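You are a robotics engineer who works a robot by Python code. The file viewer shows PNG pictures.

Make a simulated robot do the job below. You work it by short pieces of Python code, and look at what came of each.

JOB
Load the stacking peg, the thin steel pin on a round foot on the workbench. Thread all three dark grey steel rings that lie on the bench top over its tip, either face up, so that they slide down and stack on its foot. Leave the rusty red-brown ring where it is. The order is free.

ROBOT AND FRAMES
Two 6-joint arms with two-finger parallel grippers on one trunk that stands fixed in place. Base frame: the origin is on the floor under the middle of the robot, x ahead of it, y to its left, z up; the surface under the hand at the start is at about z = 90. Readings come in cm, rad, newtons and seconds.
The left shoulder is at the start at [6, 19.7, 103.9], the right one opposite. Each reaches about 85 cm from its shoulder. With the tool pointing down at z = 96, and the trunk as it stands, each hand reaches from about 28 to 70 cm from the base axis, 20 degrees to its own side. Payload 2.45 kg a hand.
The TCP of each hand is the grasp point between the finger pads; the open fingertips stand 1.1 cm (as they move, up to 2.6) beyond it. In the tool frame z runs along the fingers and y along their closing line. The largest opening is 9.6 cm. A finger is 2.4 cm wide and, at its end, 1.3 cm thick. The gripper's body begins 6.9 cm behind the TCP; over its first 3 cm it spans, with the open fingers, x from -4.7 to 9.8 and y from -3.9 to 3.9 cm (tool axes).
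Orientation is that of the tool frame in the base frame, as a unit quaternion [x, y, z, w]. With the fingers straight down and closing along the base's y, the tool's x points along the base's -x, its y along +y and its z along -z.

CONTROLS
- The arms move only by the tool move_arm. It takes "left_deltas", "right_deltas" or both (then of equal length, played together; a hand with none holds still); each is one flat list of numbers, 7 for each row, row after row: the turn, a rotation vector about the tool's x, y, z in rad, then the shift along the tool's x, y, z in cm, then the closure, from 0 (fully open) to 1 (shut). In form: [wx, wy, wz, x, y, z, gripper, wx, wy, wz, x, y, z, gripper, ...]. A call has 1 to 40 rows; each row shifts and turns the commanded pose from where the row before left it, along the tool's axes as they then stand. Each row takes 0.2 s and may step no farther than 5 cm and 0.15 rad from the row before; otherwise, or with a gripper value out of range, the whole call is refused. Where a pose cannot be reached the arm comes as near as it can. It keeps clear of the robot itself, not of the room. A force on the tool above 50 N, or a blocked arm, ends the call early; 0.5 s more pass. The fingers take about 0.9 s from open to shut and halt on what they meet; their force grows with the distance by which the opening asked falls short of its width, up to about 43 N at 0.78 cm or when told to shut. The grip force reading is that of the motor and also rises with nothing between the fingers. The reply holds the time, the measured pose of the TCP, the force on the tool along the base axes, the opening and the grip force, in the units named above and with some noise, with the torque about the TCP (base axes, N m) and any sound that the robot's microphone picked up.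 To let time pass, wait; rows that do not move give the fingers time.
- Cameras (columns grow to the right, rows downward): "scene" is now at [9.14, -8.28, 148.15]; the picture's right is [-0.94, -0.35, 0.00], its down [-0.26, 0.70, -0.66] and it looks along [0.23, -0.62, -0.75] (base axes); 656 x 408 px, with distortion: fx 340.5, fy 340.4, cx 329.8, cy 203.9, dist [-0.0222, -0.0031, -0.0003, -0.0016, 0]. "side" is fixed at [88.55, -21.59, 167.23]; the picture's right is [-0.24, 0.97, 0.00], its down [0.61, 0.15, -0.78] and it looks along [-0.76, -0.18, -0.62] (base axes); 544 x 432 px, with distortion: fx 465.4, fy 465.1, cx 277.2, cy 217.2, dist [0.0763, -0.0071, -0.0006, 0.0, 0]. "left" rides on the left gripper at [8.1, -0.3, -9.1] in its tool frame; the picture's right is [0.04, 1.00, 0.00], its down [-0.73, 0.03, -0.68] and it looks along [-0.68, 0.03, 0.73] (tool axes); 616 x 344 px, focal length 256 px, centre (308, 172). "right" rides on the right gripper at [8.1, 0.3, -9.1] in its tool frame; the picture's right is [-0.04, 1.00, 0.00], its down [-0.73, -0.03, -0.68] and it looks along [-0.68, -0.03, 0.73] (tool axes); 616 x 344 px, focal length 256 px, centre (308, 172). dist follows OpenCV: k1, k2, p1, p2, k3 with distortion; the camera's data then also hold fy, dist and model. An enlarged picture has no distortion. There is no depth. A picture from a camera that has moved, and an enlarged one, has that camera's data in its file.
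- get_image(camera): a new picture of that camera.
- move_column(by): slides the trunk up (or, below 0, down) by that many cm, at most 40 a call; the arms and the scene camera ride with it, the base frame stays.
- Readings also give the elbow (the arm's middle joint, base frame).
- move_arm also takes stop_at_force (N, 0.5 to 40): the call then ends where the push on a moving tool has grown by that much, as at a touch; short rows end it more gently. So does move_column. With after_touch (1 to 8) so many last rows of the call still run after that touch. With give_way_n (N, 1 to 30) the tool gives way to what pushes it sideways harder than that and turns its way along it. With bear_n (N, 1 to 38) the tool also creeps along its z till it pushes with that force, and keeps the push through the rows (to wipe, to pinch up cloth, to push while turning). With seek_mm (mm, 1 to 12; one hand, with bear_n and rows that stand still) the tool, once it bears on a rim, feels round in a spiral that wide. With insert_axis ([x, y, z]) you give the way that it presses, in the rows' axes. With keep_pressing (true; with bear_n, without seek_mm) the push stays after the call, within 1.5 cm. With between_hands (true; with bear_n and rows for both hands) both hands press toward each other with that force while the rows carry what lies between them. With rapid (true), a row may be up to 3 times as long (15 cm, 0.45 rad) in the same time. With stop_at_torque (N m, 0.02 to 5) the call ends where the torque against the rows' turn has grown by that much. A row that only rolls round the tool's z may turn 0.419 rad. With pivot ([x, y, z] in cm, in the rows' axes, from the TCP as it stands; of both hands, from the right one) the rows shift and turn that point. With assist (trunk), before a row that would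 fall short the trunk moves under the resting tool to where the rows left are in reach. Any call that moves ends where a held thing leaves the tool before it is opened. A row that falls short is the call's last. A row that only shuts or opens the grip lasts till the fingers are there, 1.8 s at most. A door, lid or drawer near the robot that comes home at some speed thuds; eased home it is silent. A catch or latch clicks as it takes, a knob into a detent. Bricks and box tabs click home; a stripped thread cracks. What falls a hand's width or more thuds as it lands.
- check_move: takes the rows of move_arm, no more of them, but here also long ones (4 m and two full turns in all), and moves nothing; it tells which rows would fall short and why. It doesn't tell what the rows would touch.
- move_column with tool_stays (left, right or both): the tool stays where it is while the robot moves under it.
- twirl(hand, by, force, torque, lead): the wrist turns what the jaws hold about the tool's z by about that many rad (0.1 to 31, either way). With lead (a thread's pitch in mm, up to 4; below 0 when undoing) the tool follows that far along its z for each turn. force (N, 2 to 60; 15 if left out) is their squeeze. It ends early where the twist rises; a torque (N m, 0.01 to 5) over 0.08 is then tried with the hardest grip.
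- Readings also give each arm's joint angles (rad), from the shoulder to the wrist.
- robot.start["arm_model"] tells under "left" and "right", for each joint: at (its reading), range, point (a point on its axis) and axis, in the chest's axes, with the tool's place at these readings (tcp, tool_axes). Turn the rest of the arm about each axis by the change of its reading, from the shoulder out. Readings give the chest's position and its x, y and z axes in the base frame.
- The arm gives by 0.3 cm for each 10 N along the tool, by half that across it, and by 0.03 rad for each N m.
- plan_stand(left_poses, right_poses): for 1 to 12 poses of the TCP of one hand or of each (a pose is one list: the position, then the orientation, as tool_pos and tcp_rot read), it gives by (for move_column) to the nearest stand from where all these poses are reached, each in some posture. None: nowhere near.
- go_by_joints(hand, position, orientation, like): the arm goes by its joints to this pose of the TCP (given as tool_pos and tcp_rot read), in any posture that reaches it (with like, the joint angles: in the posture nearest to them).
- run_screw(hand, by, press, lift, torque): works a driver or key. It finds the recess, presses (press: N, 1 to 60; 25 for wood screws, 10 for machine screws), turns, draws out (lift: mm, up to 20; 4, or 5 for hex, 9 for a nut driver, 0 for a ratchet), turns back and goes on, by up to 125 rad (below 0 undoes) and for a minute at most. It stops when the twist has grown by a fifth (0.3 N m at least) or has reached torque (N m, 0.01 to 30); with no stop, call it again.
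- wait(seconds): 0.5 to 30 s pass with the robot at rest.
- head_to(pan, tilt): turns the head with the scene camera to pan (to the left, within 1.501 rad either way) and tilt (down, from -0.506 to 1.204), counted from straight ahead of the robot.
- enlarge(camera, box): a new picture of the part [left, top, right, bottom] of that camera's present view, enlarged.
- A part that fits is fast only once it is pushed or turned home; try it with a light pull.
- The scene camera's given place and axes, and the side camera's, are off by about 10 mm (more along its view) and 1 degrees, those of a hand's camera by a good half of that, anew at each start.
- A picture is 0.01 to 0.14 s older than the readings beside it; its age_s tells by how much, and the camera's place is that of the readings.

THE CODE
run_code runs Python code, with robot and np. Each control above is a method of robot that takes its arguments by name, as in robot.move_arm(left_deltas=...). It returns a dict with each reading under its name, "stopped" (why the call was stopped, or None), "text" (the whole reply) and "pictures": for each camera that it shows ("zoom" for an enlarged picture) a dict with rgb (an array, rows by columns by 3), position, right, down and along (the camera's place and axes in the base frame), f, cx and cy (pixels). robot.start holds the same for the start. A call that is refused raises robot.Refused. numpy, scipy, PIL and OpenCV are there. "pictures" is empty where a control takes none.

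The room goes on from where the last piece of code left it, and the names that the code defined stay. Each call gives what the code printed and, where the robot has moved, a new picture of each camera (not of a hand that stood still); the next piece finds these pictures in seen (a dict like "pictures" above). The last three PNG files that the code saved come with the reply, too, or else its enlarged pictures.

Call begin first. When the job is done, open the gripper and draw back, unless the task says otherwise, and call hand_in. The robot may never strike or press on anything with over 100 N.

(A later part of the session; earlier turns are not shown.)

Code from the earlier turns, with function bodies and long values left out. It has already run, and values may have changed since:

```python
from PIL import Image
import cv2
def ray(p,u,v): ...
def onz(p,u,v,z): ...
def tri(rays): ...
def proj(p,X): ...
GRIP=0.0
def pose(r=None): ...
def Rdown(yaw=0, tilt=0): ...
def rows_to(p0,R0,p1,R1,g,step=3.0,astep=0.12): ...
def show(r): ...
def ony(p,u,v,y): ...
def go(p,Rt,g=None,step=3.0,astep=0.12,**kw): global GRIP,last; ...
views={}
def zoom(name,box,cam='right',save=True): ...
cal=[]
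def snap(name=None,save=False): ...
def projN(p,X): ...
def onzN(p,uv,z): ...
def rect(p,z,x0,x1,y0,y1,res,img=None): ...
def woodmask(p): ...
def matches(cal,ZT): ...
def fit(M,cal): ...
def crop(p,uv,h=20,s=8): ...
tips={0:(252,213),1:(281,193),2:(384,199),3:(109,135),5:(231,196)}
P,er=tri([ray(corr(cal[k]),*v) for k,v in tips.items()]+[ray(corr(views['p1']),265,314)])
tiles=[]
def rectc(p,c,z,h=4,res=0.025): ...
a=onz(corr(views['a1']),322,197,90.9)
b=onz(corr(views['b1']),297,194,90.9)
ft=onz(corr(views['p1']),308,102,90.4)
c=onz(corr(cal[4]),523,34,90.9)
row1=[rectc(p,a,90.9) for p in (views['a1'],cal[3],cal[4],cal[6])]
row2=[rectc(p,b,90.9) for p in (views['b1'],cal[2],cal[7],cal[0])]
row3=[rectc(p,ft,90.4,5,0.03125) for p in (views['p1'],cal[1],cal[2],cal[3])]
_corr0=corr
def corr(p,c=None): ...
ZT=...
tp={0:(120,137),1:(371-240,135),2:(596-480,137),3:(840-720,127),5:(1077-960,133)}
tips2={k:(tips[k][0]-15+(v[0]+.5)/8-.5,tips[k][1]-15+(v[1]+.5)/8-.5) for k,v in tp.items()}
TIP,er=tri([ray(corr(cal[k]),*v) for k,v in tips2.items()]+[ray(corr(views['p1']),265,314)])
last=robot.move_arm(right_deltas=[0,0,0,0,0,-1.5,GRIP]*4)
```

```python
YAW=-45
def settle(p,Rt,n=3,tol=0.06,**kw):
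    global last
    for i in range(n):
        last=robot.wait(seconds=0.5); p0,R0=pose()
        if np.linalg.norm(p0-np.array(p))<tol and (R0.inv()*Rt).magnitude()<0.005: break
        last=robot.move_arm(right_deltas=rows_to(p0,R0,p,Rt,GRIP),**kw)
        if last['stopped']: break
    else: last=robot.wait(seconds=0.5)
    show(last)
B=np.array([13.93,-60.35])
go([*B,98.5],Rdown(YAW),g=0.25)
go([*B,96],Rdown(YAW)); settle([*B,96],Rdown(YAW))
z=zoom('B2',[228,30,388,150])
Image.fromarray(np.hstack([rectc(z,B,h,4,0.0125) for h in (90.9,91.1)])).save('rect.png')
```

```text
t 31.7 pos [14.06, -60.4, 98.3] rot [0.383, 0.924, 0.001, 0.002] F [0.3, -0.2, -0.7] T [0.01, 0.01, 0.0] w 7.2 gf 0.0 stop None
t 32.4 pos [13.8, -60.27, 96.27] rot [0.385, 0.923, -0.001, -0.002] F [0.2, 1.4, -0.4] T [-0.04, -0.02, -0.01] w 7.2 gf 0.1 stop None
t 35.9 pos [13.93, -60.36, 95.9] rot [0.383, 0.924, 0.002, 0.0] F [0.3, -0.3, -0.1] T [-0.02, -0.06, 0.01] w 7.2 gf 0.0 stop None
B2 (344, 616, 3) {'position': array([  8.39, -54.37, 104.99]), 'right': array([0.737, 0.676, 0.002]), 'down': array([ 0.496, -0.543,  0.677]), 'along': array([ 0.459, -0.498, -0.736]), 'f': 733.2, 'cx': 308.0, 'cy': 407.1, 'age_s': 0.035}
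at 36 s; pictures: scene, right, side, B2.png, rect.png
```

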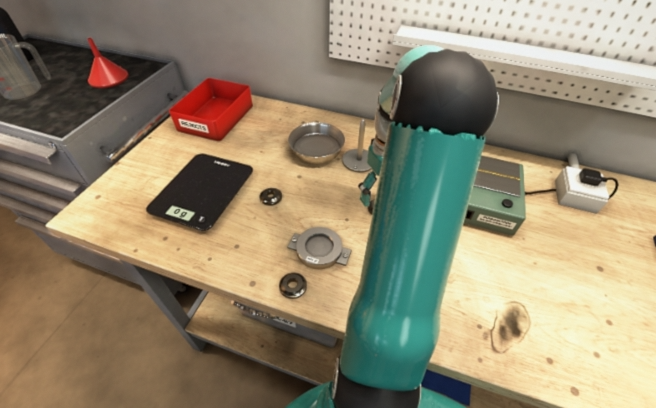

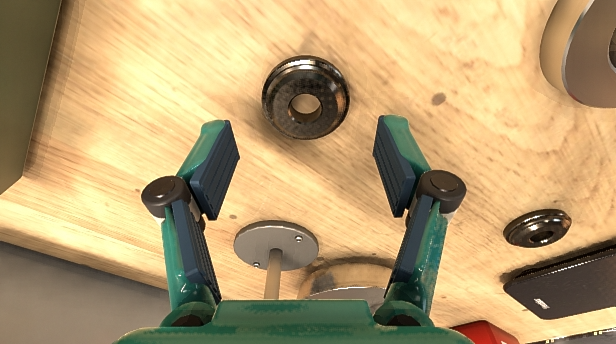

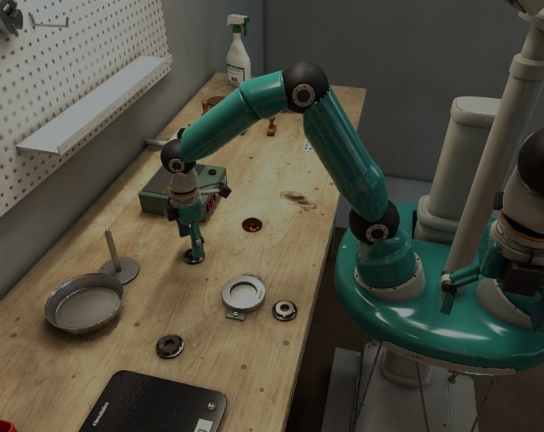

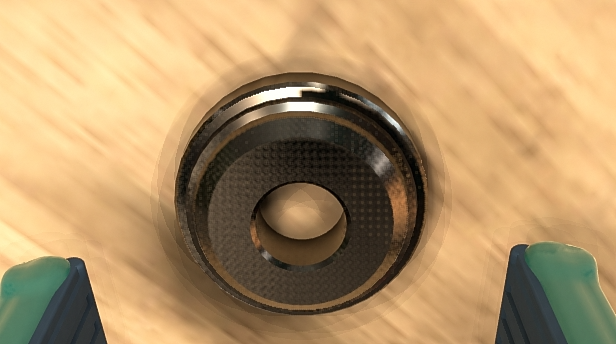

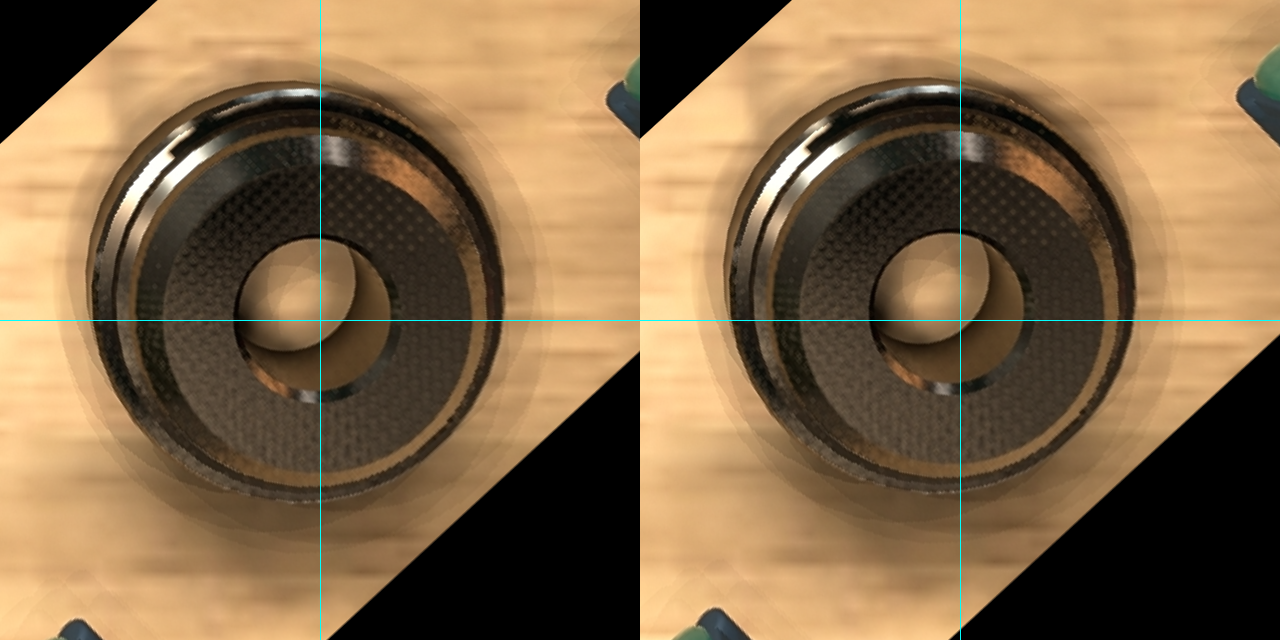

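```python
go([*B,93.2],Rdown(YAW),g=0.33,step=1.0)
settle([*B,92.62],Rdown(YAW),stop_at_force=4)
last=robot.move_arm(right_deltas=[0,0,0,0,0,0,0.40, 0,0,0,0,0,0,0.44, 0,0,0,0,0,0,0.48, 0,0,0,0,0,0,0.52, 0,0,0,0,0,0,0.6, 0,0,0,0,0,0,0.7, 0,0,0,0,0,0,0.7]);GRIP=0.7;show(last)
last=robot.wait(seconds=0.5);show(last)
zg=zoom('Bg',[228,70,388,190]); pg=pose()
last=robot.move_arm(right_deltas=[0,0,0,0,0,-0.5,GRIP]*6);show(last)
last=robot.wait(seconds=1);show(last)
zl=zoom('Bl',[228,70,388,190]); pl=pose()
```

```text
t 37.0 pos [14.01, -60.22, 93.28] rot [0.383, 0.924, 0.002, 0.0] F [-0.4, -0.6, -0.2] T [0.0, -0.01, 0.04] w 6.4 gf 0.1 stop None
t 38.6 pos [13.93, -60.34, 92.65] rot [0.383, 0.924, 0.001, 0.0] F [-0.3, -1.1, -0.3] T [0.03, 0.0, -0.02] w 6.4 gf 0.0 stop None
t 40.7 pos [13.89, -60.34, 92.67] rot [0.382, 0.924, -0.001, 0.002] F [-1.5, -0.7, 1.9] T [0.02, 0.0, -0.02] w 5.34 gf 40.7 stop None
t 41.2 pos [13.89, -60.34, 92.67] rot [0.382, 0.924, -0.001, 0.002] F [-0.2, 0.1, 3.0] T [0.04, 0.03, 0.01] w 5.34 gf 41.1 stop None
Bg (344, 616, 3) {'position': array([  8.32, -54.41, 101.63]), 'right': array([ 0.736,  0.677, -0.   ]), 'down': array([ 0.495, -0.538,  0.682]), 'along': array([ 0.462, -0.502, -0.731]), 'f': 733.2, 'cx': 308.0, 'cy': 292.4, 'age_s': 0.044}
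t 42.9 pos [14.09, -60.55, 95.64] rot [0.382, 0.924, -0.001, 0.002] F [-0.7, -0.6, 0.1] T [0.01, 0.0, 0.03] w 5.34 gf 40.6 stop None
t 43.9 pos [14.08, -60.56, 95.6] rot [0.382, 0.924, -0.001, 0.002] F [-0.3, -0.9, -1.5] T [-0.01, -0.02, 0.02] w 5.34 gf 41.2 stop None
Bl (344, 616, 3) {'position': array([  8.48, -54.56, 104.33]), 'right': array([0.736, 0.677, 0.001]), 'down': array([ 0.494, -0.538,  0.683]), 'along': array([ 0.463, -0.503, -0.73 ]), 'f': 733.2, 'cx': 308.0, 'cy': 292.4, 'age_s': 0.026}
at 44 s; pictures: scene, right, side, Bg.png, Bl.png
```

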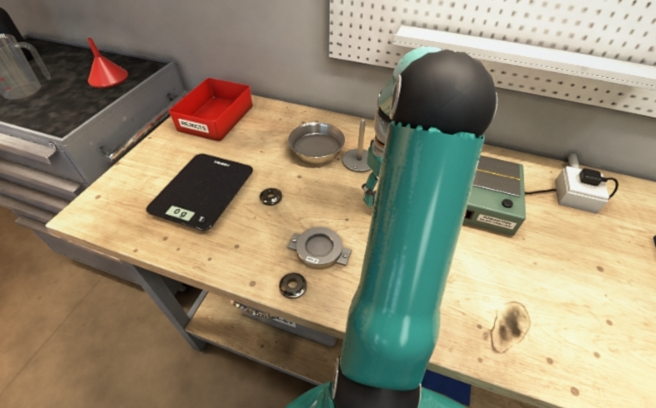

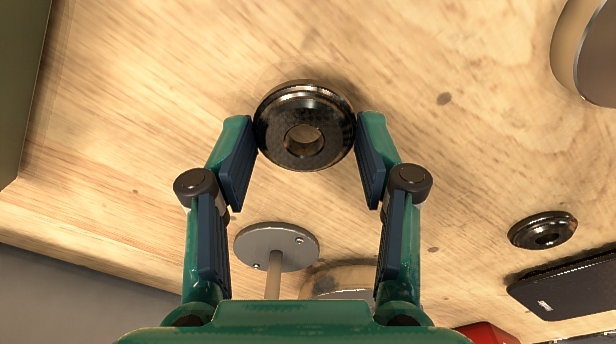

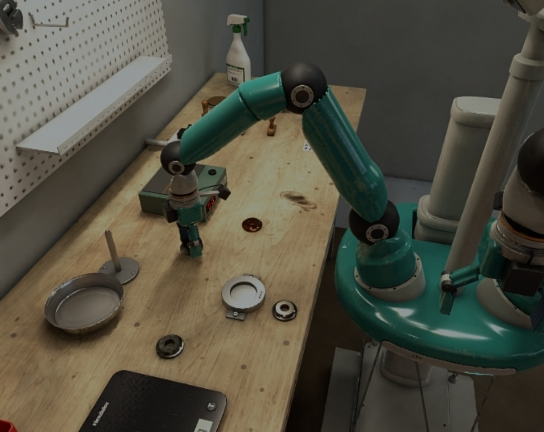

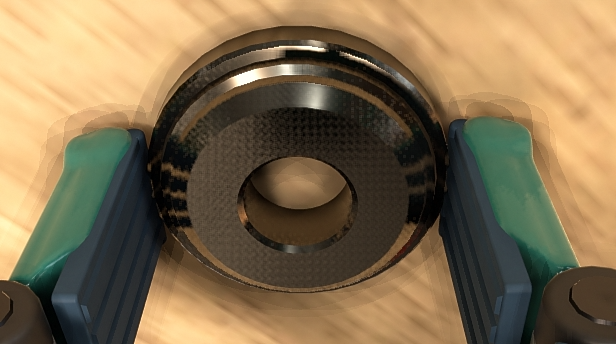

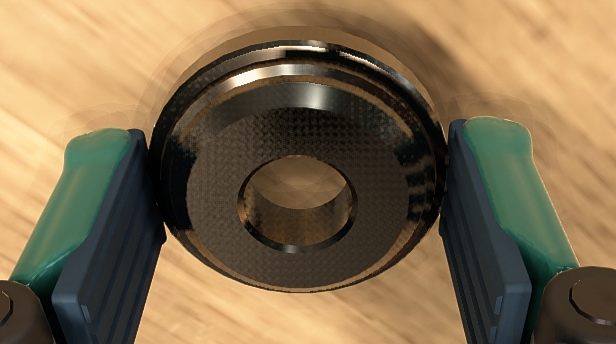

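```python
def ring_in_tool(z,ps,uv,dz=1.77):
    o,d=ray(corr(z),*uv); p0,R0=ps
    o=R0.inv().apply(o-p0);d=R0.inv().apply(d)
    return o+d*(dz-o[2])/d[2]
off=ring_in_tool(zl,pl,(297.5,204)); print(off,ring_in_tool(zg,pg,(297.5,204)))
Rt=Rdown(YAW)
go([14,-60.5,108.5],Rt,step=2)
tgt=TIP[:2]-Rt.apply(off)[:2]; print(tgt)
go([*tgt,108.5],Rt,step=2)
go([*tgt,106.3],Rt,step=1); settle([*tgt,106.3],Rt)
z=zoom('T1',[228,60,388,180])
print('tip px',proj(corr(z),TIP))
zoom('S1',[70,190,170,290],cam='side');
```

```text
[ 0.237 -0.02   1.77 ] [ 0.029 -0.064  1.77 ]
t 45.7 pos [14.0, -60.42, 106.72] rot [0.383, 0.924, 0.002, 0.002] F [0.4, -0.5, 0.5] T [0.02, -0.02, 0.0] w 2.83 gf 0.0 stop stopped in row 7 (right hand): the held thing left the tool; the commanded pose is now the measured one
[ 23.09 -75.12]
t 48.0 pos [22.02, -73.62, 108.57] rot [0.383, 0.924, -0.001, -0.003] F [0.1, -0.2, 0.5] T [-0.03, -0.04, 0.01] w 2.83 gf 0.0 stop None
  !! right hand out of reach, approached as far as the arm can: row 9 (row 9: the arm is stretched; short by 1.5 cm and 0.0 rad)
t 48.8 pos [22.35, -74.04, 107.62] rot [0.383, 0.924, -0.001, -0.002] F [0.5, -0.8, -0.4] T [-0.02, 0.01, -0.01] w 2.83 gf 0.0 stop None
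  !! right hand out of reach, approached as far as the arm can: row 2 (row 2: the arm is stretched; short by 1.0 cm and 0.0 rad)
t 52.4 pos [22.8, -74.45, 106.44] rot [0.383, 0.924, 0.001, 0.002] F [-0.6, 0.4, -0.3] T [0.06, 0.01, -0.02] w 2.83 gf 0.2 stop None
T1 (344, 616, 3) {'position': array([ 17.35, -68.57, 115.48]), 'right': array([0.735, 0.678, 0.005]), 'down': array([ 0.494, -0.541,  0.68 ]), 'along': array([ 0.464, -0.497, -0.733]), 'f': 733.2, 'cx': 308.0, 'cy': 321.1, 'age_s': 0.039}
tip px [283.149 185.561]
S1 (435, 544, 3) {'position': array([ 88.55, -21.59, 167.23]), 'right': array([-0.235,  0.972,  0.   ]), 'down': array([ 0.606,  0.146, -0.782]), 'along': array([-0.76 , -0.184, -0.623]), 'f': 2035.6, 'cx': 951.7, 'cy': 118.3, 'age_s': 0.103}
at 52 s; pictures: scene, right, side, T1.png, S1.png
```

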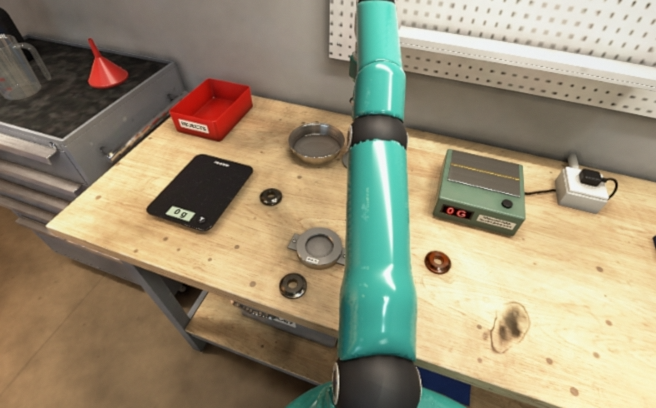

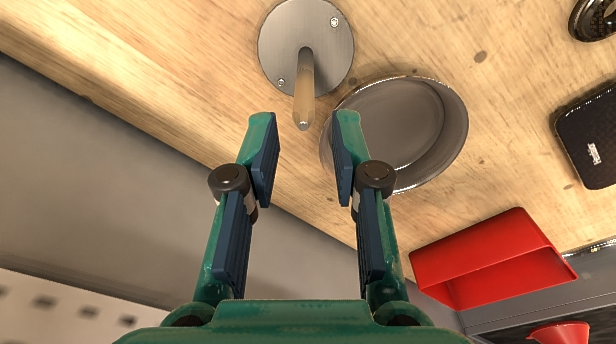

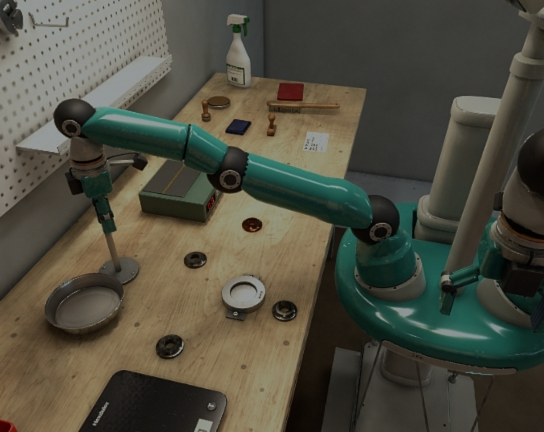

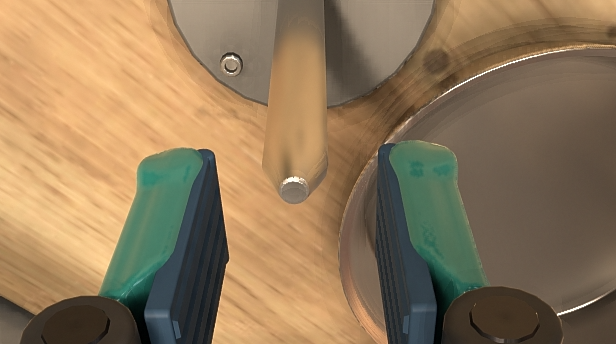

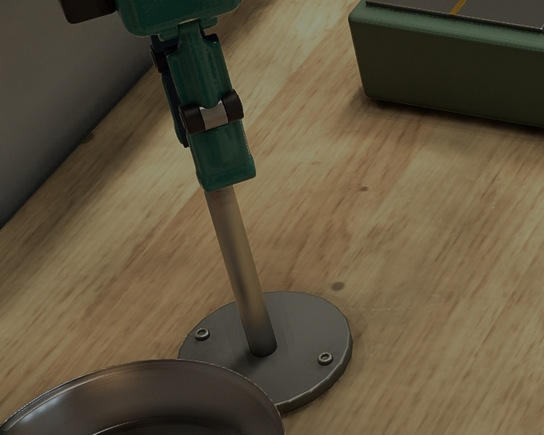

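```python
class Stop(Exception): pass
def go(p,Rt,g=None,step=3.0,astep=0.12,ok=False,**kw):
    global last,GRIP
    if g is not None: GRIP=g
    rows=rows_to(*pose(),p,Rt,GRIP,step,astep)
    for i in range(0,len(rows),280):
        last=robot.move_arm(right_deltas=rows[i:i+280],**kw)
        if last['stopped']: break
    show(last)
    if not ok and (last['stopped'] or 'out of reach' in last['text']): raise Stop(last['text'])
    return last
go([19,-66,108],Rdown(YAW),step=2)
last=robot.move_column(by=7.3,tool_stays='right');print(last['text'])
go([10,-52,102],Rdown(-70),g=0.0)
last=robot.wait(seconds=0.5)
r=robot.get_image(camera='right');print(r['text']); p=r['pictures']['right']; print(p['position'])
uv=proj(corr(p),[15.2,-59.6,90.5]);print(uv)
z=zoom('B3',[uv[0]-52,uv[1]-29,uv[0]+52,uv[1]+29])
```

```text
t 54.0 pos [19.11, -66.01, 107.96] rot [0.383, 0.924, 0.0, 0.002] F [0.5, -0.2, -0.4] T [-0.03, 0.01, 0.04] w 2.83 gf 0.1 stop None
time: 55.7
left_tool_pos: [43.77, -4.35, 128.74]
left_tcp_rot: [0.001, 1.0, -0.001, -0.001]
left_wrist_force: [-1.1, 0.5, 1.1]
left_wrist_torque: [-0.01, -0.02, 0.01]
left_grip_width: 9.6
left_grip_force: 0.1
left_joint angles: [-0.766, 0.698, 0.0, 0.78, -0.264, 1.899, 0.71]
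left_elbow: [23.51, 11.92, 138.45]
right_tool_pos: [19.01, -66.04, 107.91]
right_tcp_rot: [0.383, 0.924, 0.001, 0.002]
right_wrist_force: [0.7, -0.4, 1.1]
right_wrist_torque: [0.0, 0.03, 0.01]
right_grip_width: 2.83
right_grip_force: 0.0
right_joint angles: [1.234, 0.211, 0.0, 1.412, -0.119, 1.189, -0.422]
right_elbow: [9.28, -39.91, 137.39]
trunk travel left (down, up): [-58.7, 0.3]
chest position: [0.03, 0.09, 110.86]
chest axes: [[1.0, 0.0, -0.0005], [0.0, 1.0, 0.0002], [0.0005, -0.0002, 1.0]]
head pan, tilt: [-1.215, 0.848]
t 57.4 pos [9.98, -52.19, 102.09] rot [0.574, 0.819, -0.002, 0.001] F [-0.4, 0.7, 0.3] T [0.03, 0.0, 0.01] w 9.57 gf 0.1 stop None
taken
[  7.51 -44.62 111.21]
[335.41  152.385]
B3 (344, 616, 3) {'position': array([  7.51, -44.62, 111.21]), 'right': array([ 0.953,  0.304, -0.005]), 'down': array([ 0.226, -0.699,  0.678]), 'along': array([ 0.203, -0.647, -0.735]), 'f': 1515.0, 'cx': 148.1, 'cy': 290.5, 'age_s': 0.034}
at 58 s; pictures: scene, right, left, side, B3.png
```

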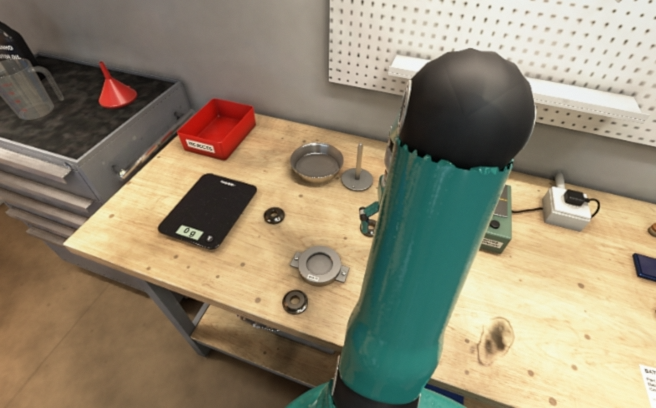

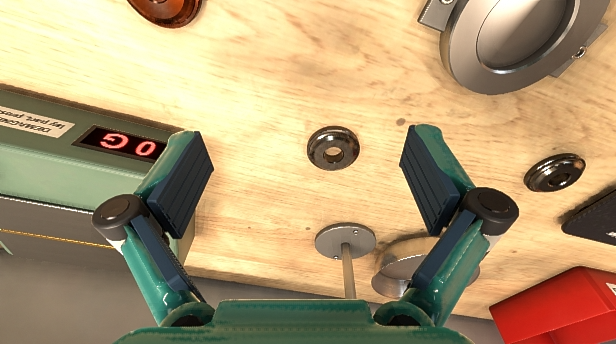

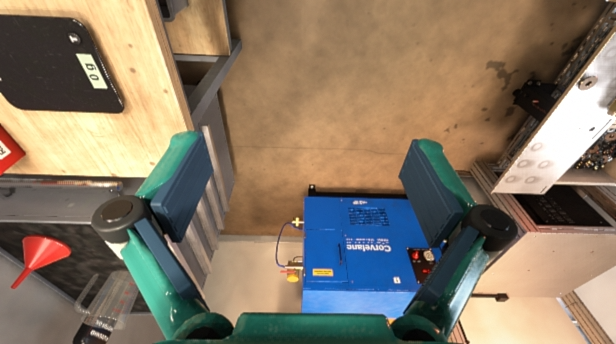

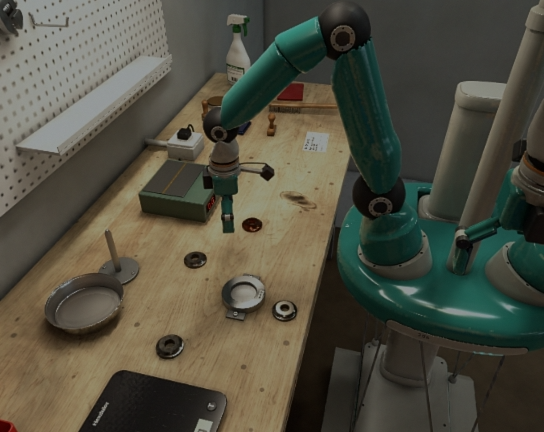

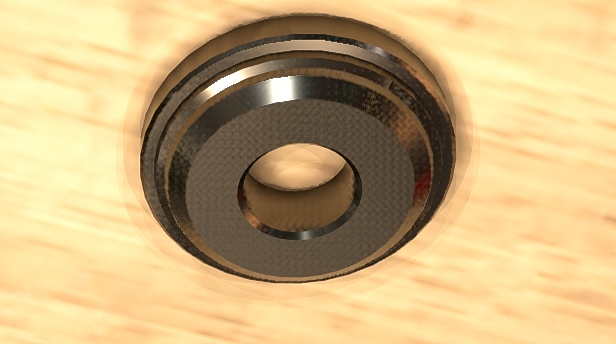

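```python
def tool_ray(z,uv):
    # camera in tool frame from nominal mount, independent of readings
    p=cal[0];p0,R0=p['tcp']
    q=dict(z); q['position']=CAMP;q['right'],q['down'],q['along']=CAMR.T
    return ray(corr(q),*uv)
CAMP=np.mean([p['tcp'][1].inv().apply(p['position']-p['tcp'][0]) for p in cal],0)
CAMR=np.mean([p['tcp'][1].inv().as_matrix()@np.array([p['right'],p['down'],p['along']]).T for p in cal],0)
print(CAMP,np.std([p['tcp'][1].inv().apply(p['position']-p['tcp'][0]) for p in cal],0)); print(CAMR)
def tool_on(z,uv,ax,val):
    o,d=tool_ray(z,uv); return o+d*(val-o[ax])/d[ax]
for uv,y in [((143,131),-2.7),((165,238),-2.7),((450,122),2.7),((441,228),2.7)]:
    print('pad corner',tool_on(zl,uv,1,y))
for dz in (1.5,1.6,1.7,1.8):
    print(dz,tool_on(zl,(297.5,202),2,dz),np.linalg.norm(tool_on(zl,(238,204),2,dz)-tool_on(zl,(358,202),2,dz)))
z=views['B3']
for h in (90.9,91.0,91.1):
    print(h,onz(corr(z),299.5,190,h),np.linalg.norm(onz(corr(z),237,191,h)-onz(corr(z),362,189,h)))
big=lambda im,b,s: cv2.resize(im[b[1]:b[3],b[0]:b[2]],None,fx=s,fy=s,interpolation=cv2.INTER_CUBIC)
g=lambda im:(255*(im/255.)**0.6).astype('u1')
Image.fromarray(g(np.vstack([big(zg['rgb'],[100,10,500,300],2),big(zl['rgb'],[100,10,500,300],2)]))).save('cmp.png')
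```

```text
[ 8.095  0.303 -9.022] [0.083 0.138 0.069]
[[-0.04  -0.733 -0.679]
 [ 0.999 -0.03  -0.027]
 [-0.001 -0.68   0.734]]
pad corner [ 0.999 -2.7    2.704]
pad corner [-1.325 -2.7    2.59 ]
pad corner [0.981 2.7   2.696]
pad corner [-1.225  2.7    2.538]
1.5 [0.231 0.023 1.5  ] 2.0514182567034407
1.6 [0.159 0.017 1.6  ] 2.071468264533313
1.7 [0.088 0.011 1.7  ] 2.091518272363185
1.8 [0.016 0.006 1.8  ] 2.1115682801930573
90.9 [ 14.949 -59.648  90.9  ] 2.1043025647511815
91.0 [ 14.914 -59.575  91.   ] 2.0937895166767877
91.1 [ 14.88  -59.502  91.1  ] 2.0832764686023975
at 58 s; pictures: cmp.png
```

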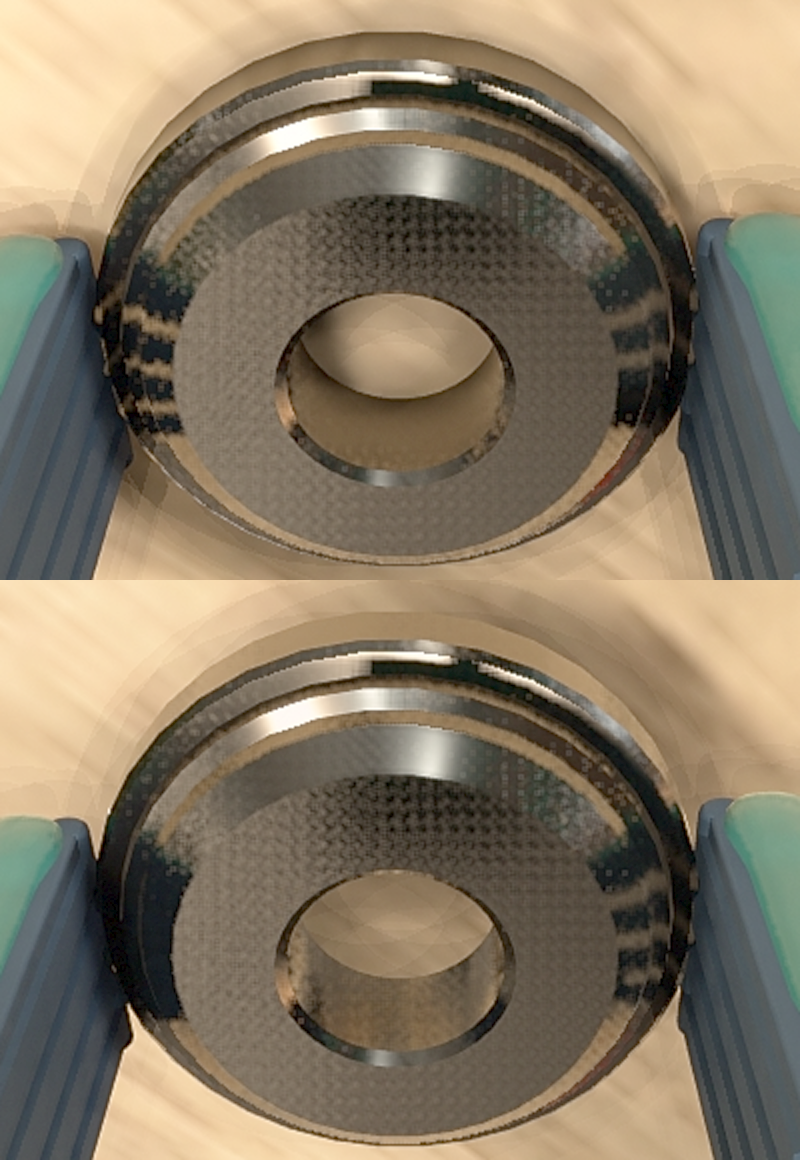

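```python
B=np.array([14.93,-59.62])
def chk():
    show(last)
    if last['stopped'] or 'out of reach' in last['text']: raise Stop(last['text'])
def grab(C,yaw,gclose=0.49):
    global last,GRIP
    Rt=Rdown(yaw)
    go([*C,93.3],Rt,g=0.35,step=1.0)
    settle([*C,92.9],Rt,stop_at_force=4)
    last=robot.move_arm(right_deltas=[0,0,0,0,0,0.06,GRIP]*16,stop_at_force=2.5);show(last)
    last=robot.wait(seconds=0.5);show(last)
    rows=[]
    for g_ in (0.39,0.42,0.44,0.46,gclose,gclose,gclose): rows+=[0,0,0,0,0,0,g_]
    last=robot.move_arm(right_deltas=rows);GRIP=gclose;chk()
    last=robot.wait(seconds=0.5);show(last)
go([*B,98],Rdown(YAW),g=0.25)
settle([*B,96],Rdown(YAW))
z=zoom('B2',[228,30,388,150],save=False)
Image.fromarray(rectc(z,B,90.95,4,0.0125)).save('rect.png')
grab(B,YAW)
zg=zoom('Bg',[228,70,388,190])
```

```text
t 59.2 pos [15.12, -59.6, 98.0] rot [0.382, 0.924, 0.0, -0.001] F [-0.4, -0.3, -0.4] T [-0.01, -0.07, 0.01] w 7.18 gf 0.0 stop None
t 62.8 pos [14.96, -59.7, 96.1] rot [0.383, 0.924, 0.0, 0.0] F [0.1, -0.9, 0.8] T [0.01, 0.02, 0.03] w 7.18 gf 0.0 stop None
B2 (344, 616, 3) {'position': array([  9.41, -53.74, 105.18]), 'right': array([ 0.736,  0.677, -0.002]), 'down': array([ 0.499, -0.54 ,  0.678]), 'along': array([ 0.458, -0.499, -0.735]), 'f': 733.2, 'cx': 308.0, 'cy': 407.1, 'age_s': 0.029}
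t 63.8 pos [14.56, -59.64, 93.26] rot [0.383, 0.924, -0.004, 0.002] F [-0.7, -0.5, -0.3] T [-0.01, 0.04, -0.02] w 6.29 gf 0.1 stop None
t 67.8 pos [15.03, -59.6, 92.88] rot [0.385, 0.923, -0.003, -0.001] F [0.2, 0.4, -0.3] T [0.01, 0.01, 0.02] w 6.29 gf 0.1 stop None
t 71.2 pos [15.31, -59.67, 92.27] rot [0.385, 0.923, -0.003, 0.0] F [0.2, -0.6, 1.2] T [0.03, -0.07, -0.04] w 6.29 gf 0.5 stop stopped in row 14 (right hand): the force on the tool changed by as much as was asked; the commanded pose now lies on the row's line, as far along as the tool got
t 71.7 pos [15.3, -59.62, 92.28] rot [0.386, 0.923, -0.004, -0.001] F [-0.4, -0.9, 1.5] T [0.01, -0.05, -0.01] w 6.29 gf 0.1 stop None
t 74.2 pos [15.28, -59.4, 92.48] rot [0.384, 0.923, -0.001, -0.001] F [1.4, 1.8, 4.8] T [0.03, -0.04, 0.0] w 5.39 gf 24.5 stop None
t 74.7 pos [15.28, -59.4, 92.48] rot [0.384, 0.923, -0.001, -0.001] F [2.5, 1.4, 4.3] T [0.0, -0.02, -0.04] w 5.39 gf 24.5 stop None
Bg (344, 616, 3) {'position': array([  9.85, -53.58, 101.49]), 'right': array([ 0.737,  0.676, -0.   ]), 'down': array([ 0.496, -0.542,  0.678]), 'along': array([ 0.458, -0.5  , -0.735]), 'f': 733.2, 'cx': 308.0, 'cy': 292.4, 'age_s': 0.032}
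at 75 s; pictures: scene, right, side, rect.png, Bg.png
```

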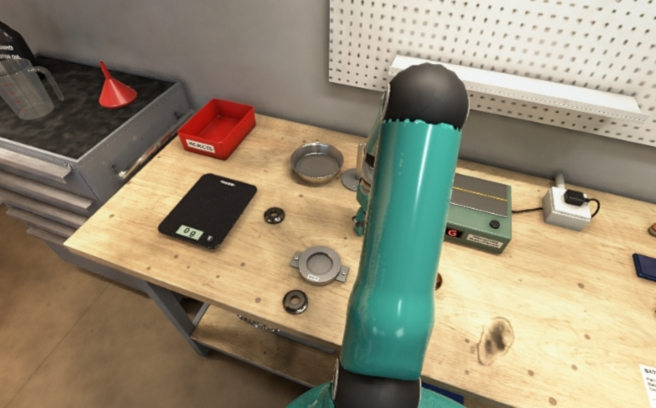

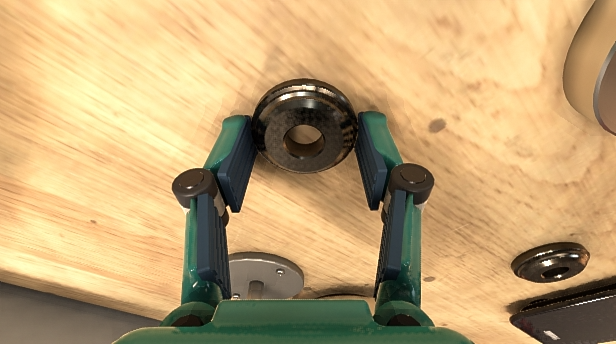

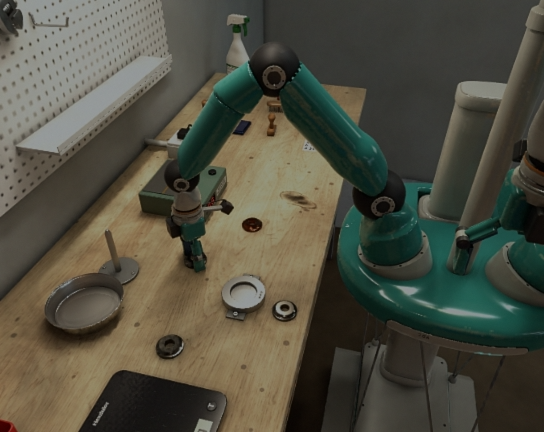

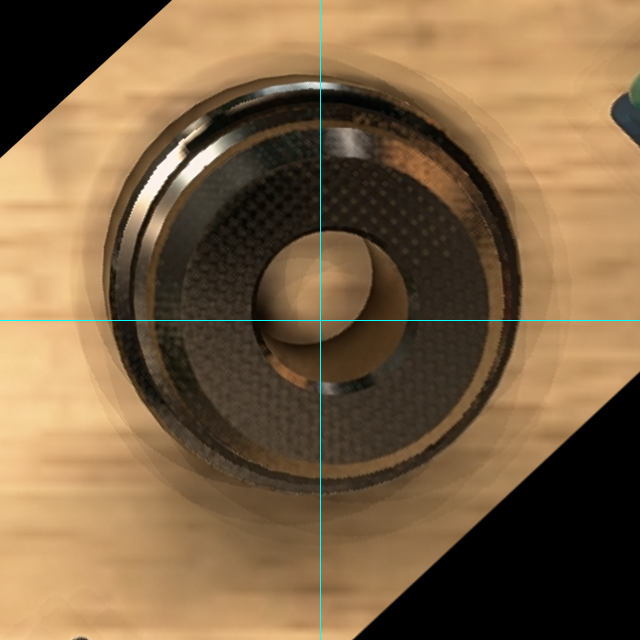

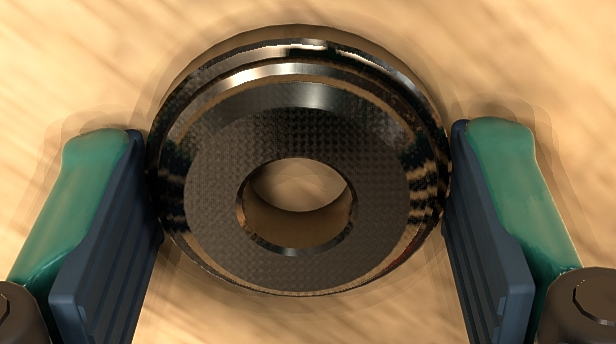

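```python
def shift(a,b):
    A=cv2.cvtColor(a['rgb'],cv2.COLOR_RGB2GRAY).astype('f4');Bq=cv2.cvtColor(b['rgb'],cv2.COLOR_RGB2GRAY).astype('f4')
    t=A[90:270,205:390]; s=cv2.matchTemplate(Bq[70:290,185:410],t,cv2.TM_CCOEFF_NORMED)
    _,mx,_,(i,j)=cv2.minMaxLoc(s)
    try:
        di=0.5*(s[j,i+1]-s[j,i-1])/(2*s[j,i]-s[j,i-1]-s[j,i+1]);dj=0.5*(s[j+1,i]-s[j-1,i])/(2*s[j,i]-s[j-1,i]-s[j+1,i])
    except Exception: di=dj=0
    return round(float(i+di-20),2),round(float(j+dj-20),2),round(mx,2)
def zz():
    return robot.enlarge(camera='right',box=[228,70,388,190])['pictures']['zoom']
last=robot.move_arm(right_deltas=[0,0,0,0,0,-0.25,GRIP]*5);chk()
z1=zz();print(shift(zg,z1))
last=robot.wait(seconds=5);chk()
z2=zz();print(shift(z1,z2))
last=robot.move_arm(right_deltas=([0,0,0,0,0,-0.6,GRIP]*2+[0,0,0,0,0,0.6,GRIP]*2)*2+[0,0,0,0.7,0,0,GRIP]*2+[0,0,0,-0.7,0,0,GRIP]*2+[0,0,0,0,0.7,0,GRIP]*2+[0,0,0,0,-0.7,0,GRIP]*2);chk()
z3=zz();print(shift(z1,z3))
Image.fromarray(np.vstack([np.hstack([zg['rgb'],z1['rgb']]),np.hstack([z2['rgb'],z3['rgb']])])).save('cmp.png')
```

```text
t 76.0 pos [15.13, -59.68, 93.39] rot [0.384, 0.923, 0.0, -0.002] F [0.5, 0.2, -0.9] T [-0.03, 0.0, -0.01] w 5.39 gf 24.9 stop None
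(0.11, -0.07, 0.86)
t 81.0 pos [15.12, -59.67, 93.35] rot [0.384, 0.923, 0.0, -0.002] F [0.9, 0.0, -2.2] T [0.01, 0.01, -0.01] w 5.39 gf 24.8 stop None
(-0.0, 0.01, 1.0)
t 84.6 pos [15.09, -59.71, 93.18] rot [0.385, 0.923, 0.0, -0.002] F [0.7, -0.2, -1.3] T [-0.01, -0.03, 0.0] w 5.39 gf 24.3 stop None
(-0.03, 0.02, 0.99)
at 85 s; pictures: scene, right, side, cmp.png
```

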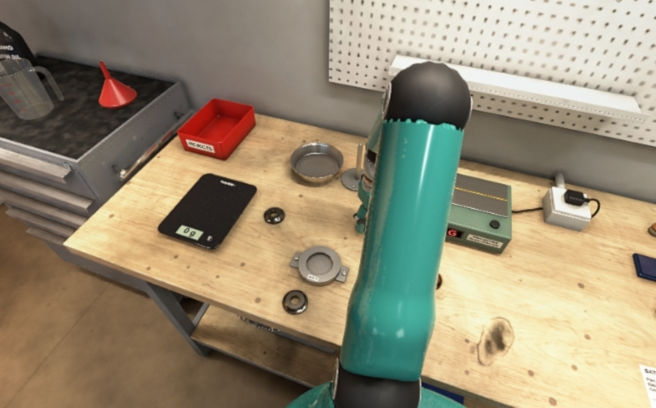

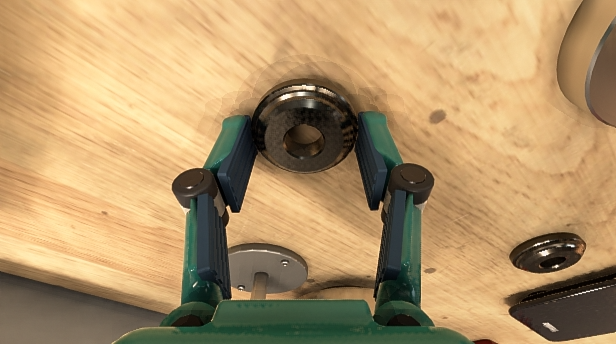

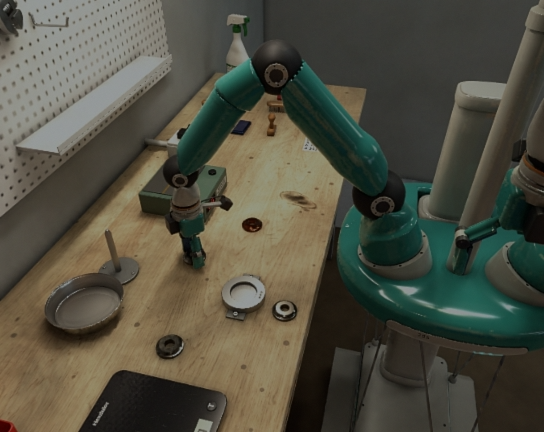

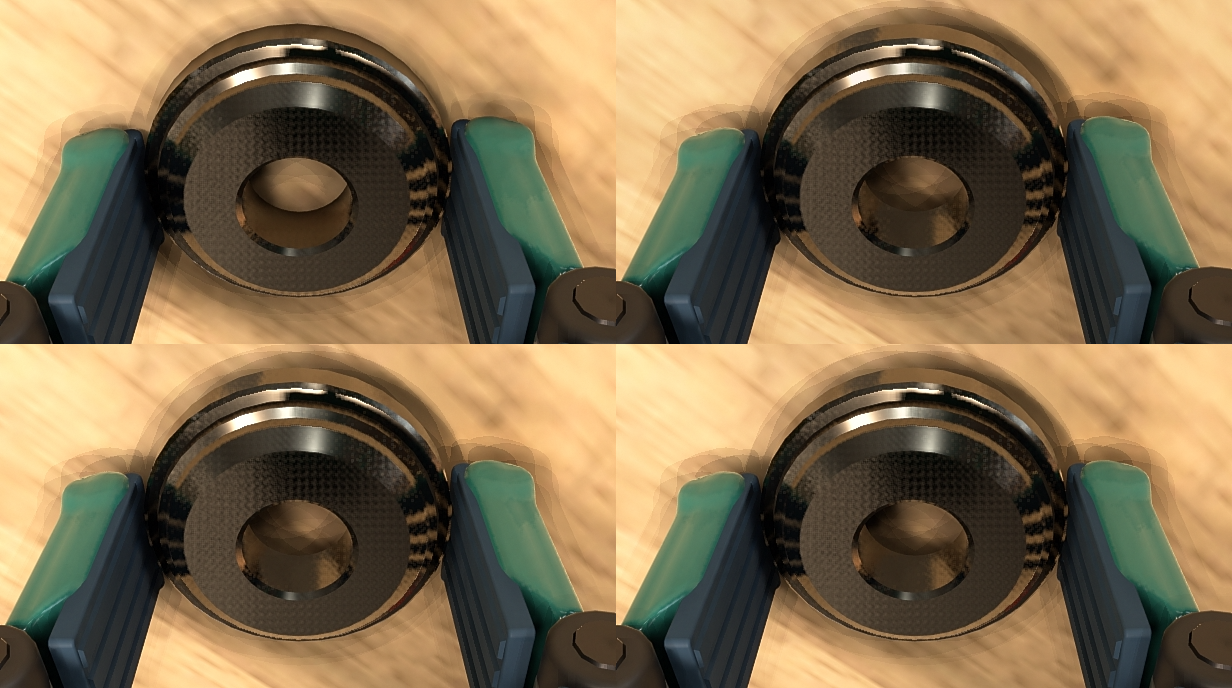

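```python
def held(ref,tol=1.5):
    s=shift(ref,zz());print('  in-hand shift',s)
    if abs(s[0])>tol or abs(s[1])>tol or s[2]<0.6: raise Stop('moved')
off=tool_on(z1,(297,206.5),2,1.55);print(off)
Rt=Rdown(YAW)
tgt=TIP[:2]-Rt.apply(off)[:2]; print(tgt)
print(robot.check_move(right_deltas=rows_to(*pose(),[*tgt,107],Rt,GRIP))['text'])
go([15.3,-61,97],Rt,step=0.6);held(z1)
go([17,-64,102],Rt,step=0.6);held(z1)
go([18.5,-67,106.8],Rt,step=0.6);held(z1)
go([*tgt,106.8],Rt,step=0.6);held(z1)
last=robot.wait(seconds=0.5);show(last)
z=zoom('T1',[228,40,388,190])
print('tip px',proj(corr(z),TIP))
zoom('S1',[70,190,170,290],cam='side');
```

```text
[0.101 0.007 1.55 ]
[ 22.974 -75.043]
every row is in reach
t 86.4 pos [15.44, -60.96, 97.33] rot [0.384, 0.923, 0.0, -0.002] F [0.1, 0.3, -1.8] T [0.0, -0.04, 0.01] w 5.39 gf 24.2 stop None
  in-hand shift (-0.06, -0.0, 0.77)
t 88.8 pos [16.91, -63.75, 102.0] rot [0.381, 0.925, -0.003, 0.0] F [0.0, 0.0, -1.3] T [-0.01, 0.01, 0.04] w 5.39 gf 24.9 stop None
  in-hand shift (-0.22, 0.01, 0.53)
Traceback (most recent call last):
  File "code18", line 10, in <module>
    go([17,-64,102],Rt,step=0.6);held(z1)
                                 ~~~~^^^^
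  File "code18", line 4, in held
    if abs(s[0])>tol or abs(s[1])>tol or s[2]<0.6: raise Stop('moved')
                                                   ^^^^^^^^^^^^^^^^^^^
Stop: moved
at 89 s; pictures: scene, right, side, 125_zoom.png, 127_zoom.png
```

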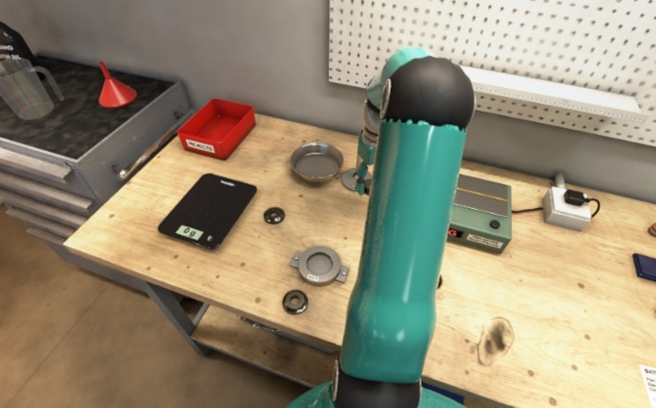

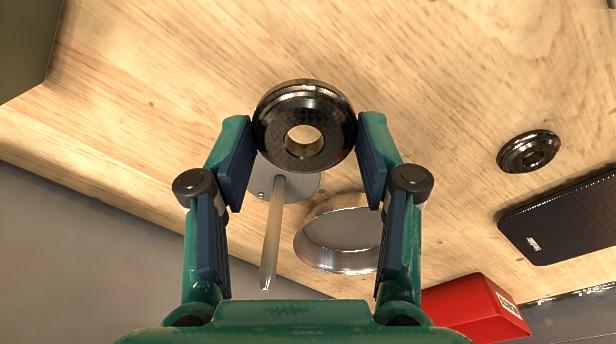

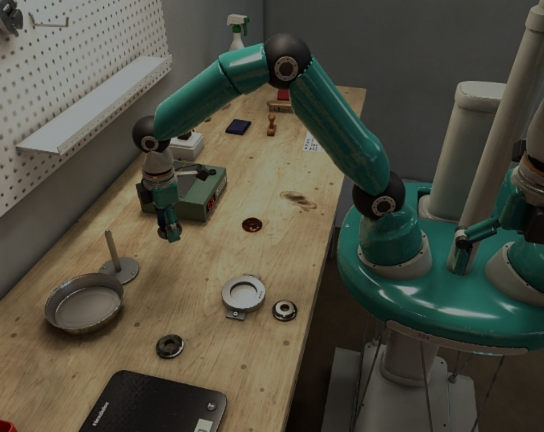

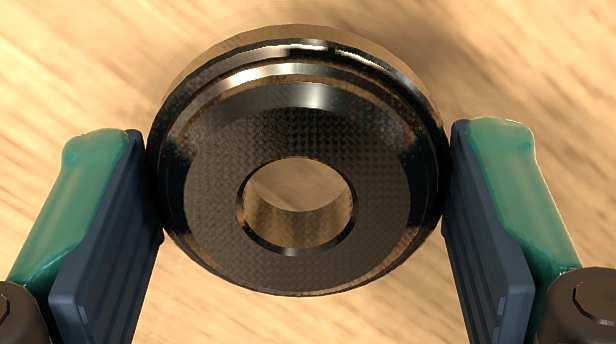

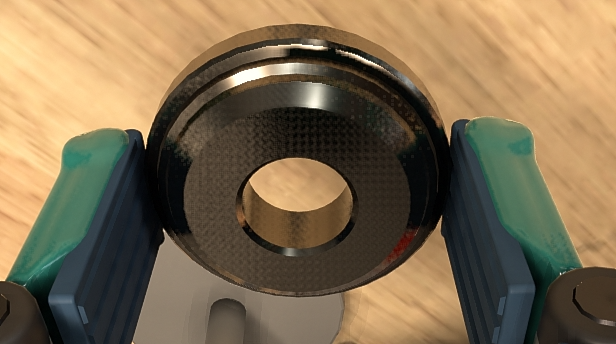

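```python
def held(ref,tol=1.5):
    s=shift(ref,zz());print('  in-hand shift',s,'w',last['right_grip_width'])
    if last['right_grip_width']<5.2 or (s[2]>0.5 and (abs(s[0])>tol or abs(s[1])>tol)): raise Stop('moved')
go([18.5,-67,106.8],Rt,step=0.6);held(z1)
go([*tgt,106.8],Rt,step=0.6);held(z1)
last=robot.wait(seconds=0.5);show(last)
z=zoom('T1',[188,0,428,190])
print('tip px',proj(corr(z),TIP))
Image.fromarray(np.hstack([rectc(z,TIP,90.45,5,0.02),rectc(views['p1'],TIP,90.45,5,0.02)])).save('rect.png')
zoom('S1',[70,190,170,290],cam='side');
```

```text
t 91.5 pos [18.61, -67.27, 106.76] rot [0.381, 0.925, -0.001, 0.003] F [-0.1, -0.2, -2.3] T [-0.03, -0.02, 0.03] w 5.39 gf 24.4 stop None
  in-hand shift (-0.09, 0.05, 0.76) w 5.39
t 95.1 pos [22.84, -74.72, 106.53] rot [0.383, 0.924, 0.002, 0.001] F [-0.4, 0.3, -0.8] T [-0.03, 0.02, 0.01] w 5.39 gf 24.6 stop None
  in-hand shift (-0.32, 0.01, 0.63) w 5.39
t 95.6 pos [22.82, -74.73, 106.54] rot [0.383, 0.924, 0.002, 0.001] F [0.3, -0.4, -2.0] T [0.01, -0.01, 0.02] w 5.39 gf 24.2 stop None
T1 (344, 616, 3) {'position': array([ 17.27, -68.97, 115.56]), 'right': array([0.735, 0.678, 0.005]), 'down': array([ 0.495, -0.542,  0.678]), 'along': array([ 0.463, -0.496, -0.735]), 'f': 463.1, 'cx': 308.0, 'cy': 311.4, 'age_s': 0.052}
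tip px [302.397 218.965]
S1 (435, 544, 3) {'position': array([ 88.55, -21.59, 167.23]), 'right': array([-0.235,  0.972,  0.   ]), 'down': array([ 0.606,  0.146, -0.782]), 'along': array([-0.76 , -0.184, -0.623]), 'f': 2035.6, 'cx': 951.7, 'cy': 118.3, 'age_s': 0.083}
at 96 s; pictures: scene, right, side, T1.png, rect.png, S1.png
```

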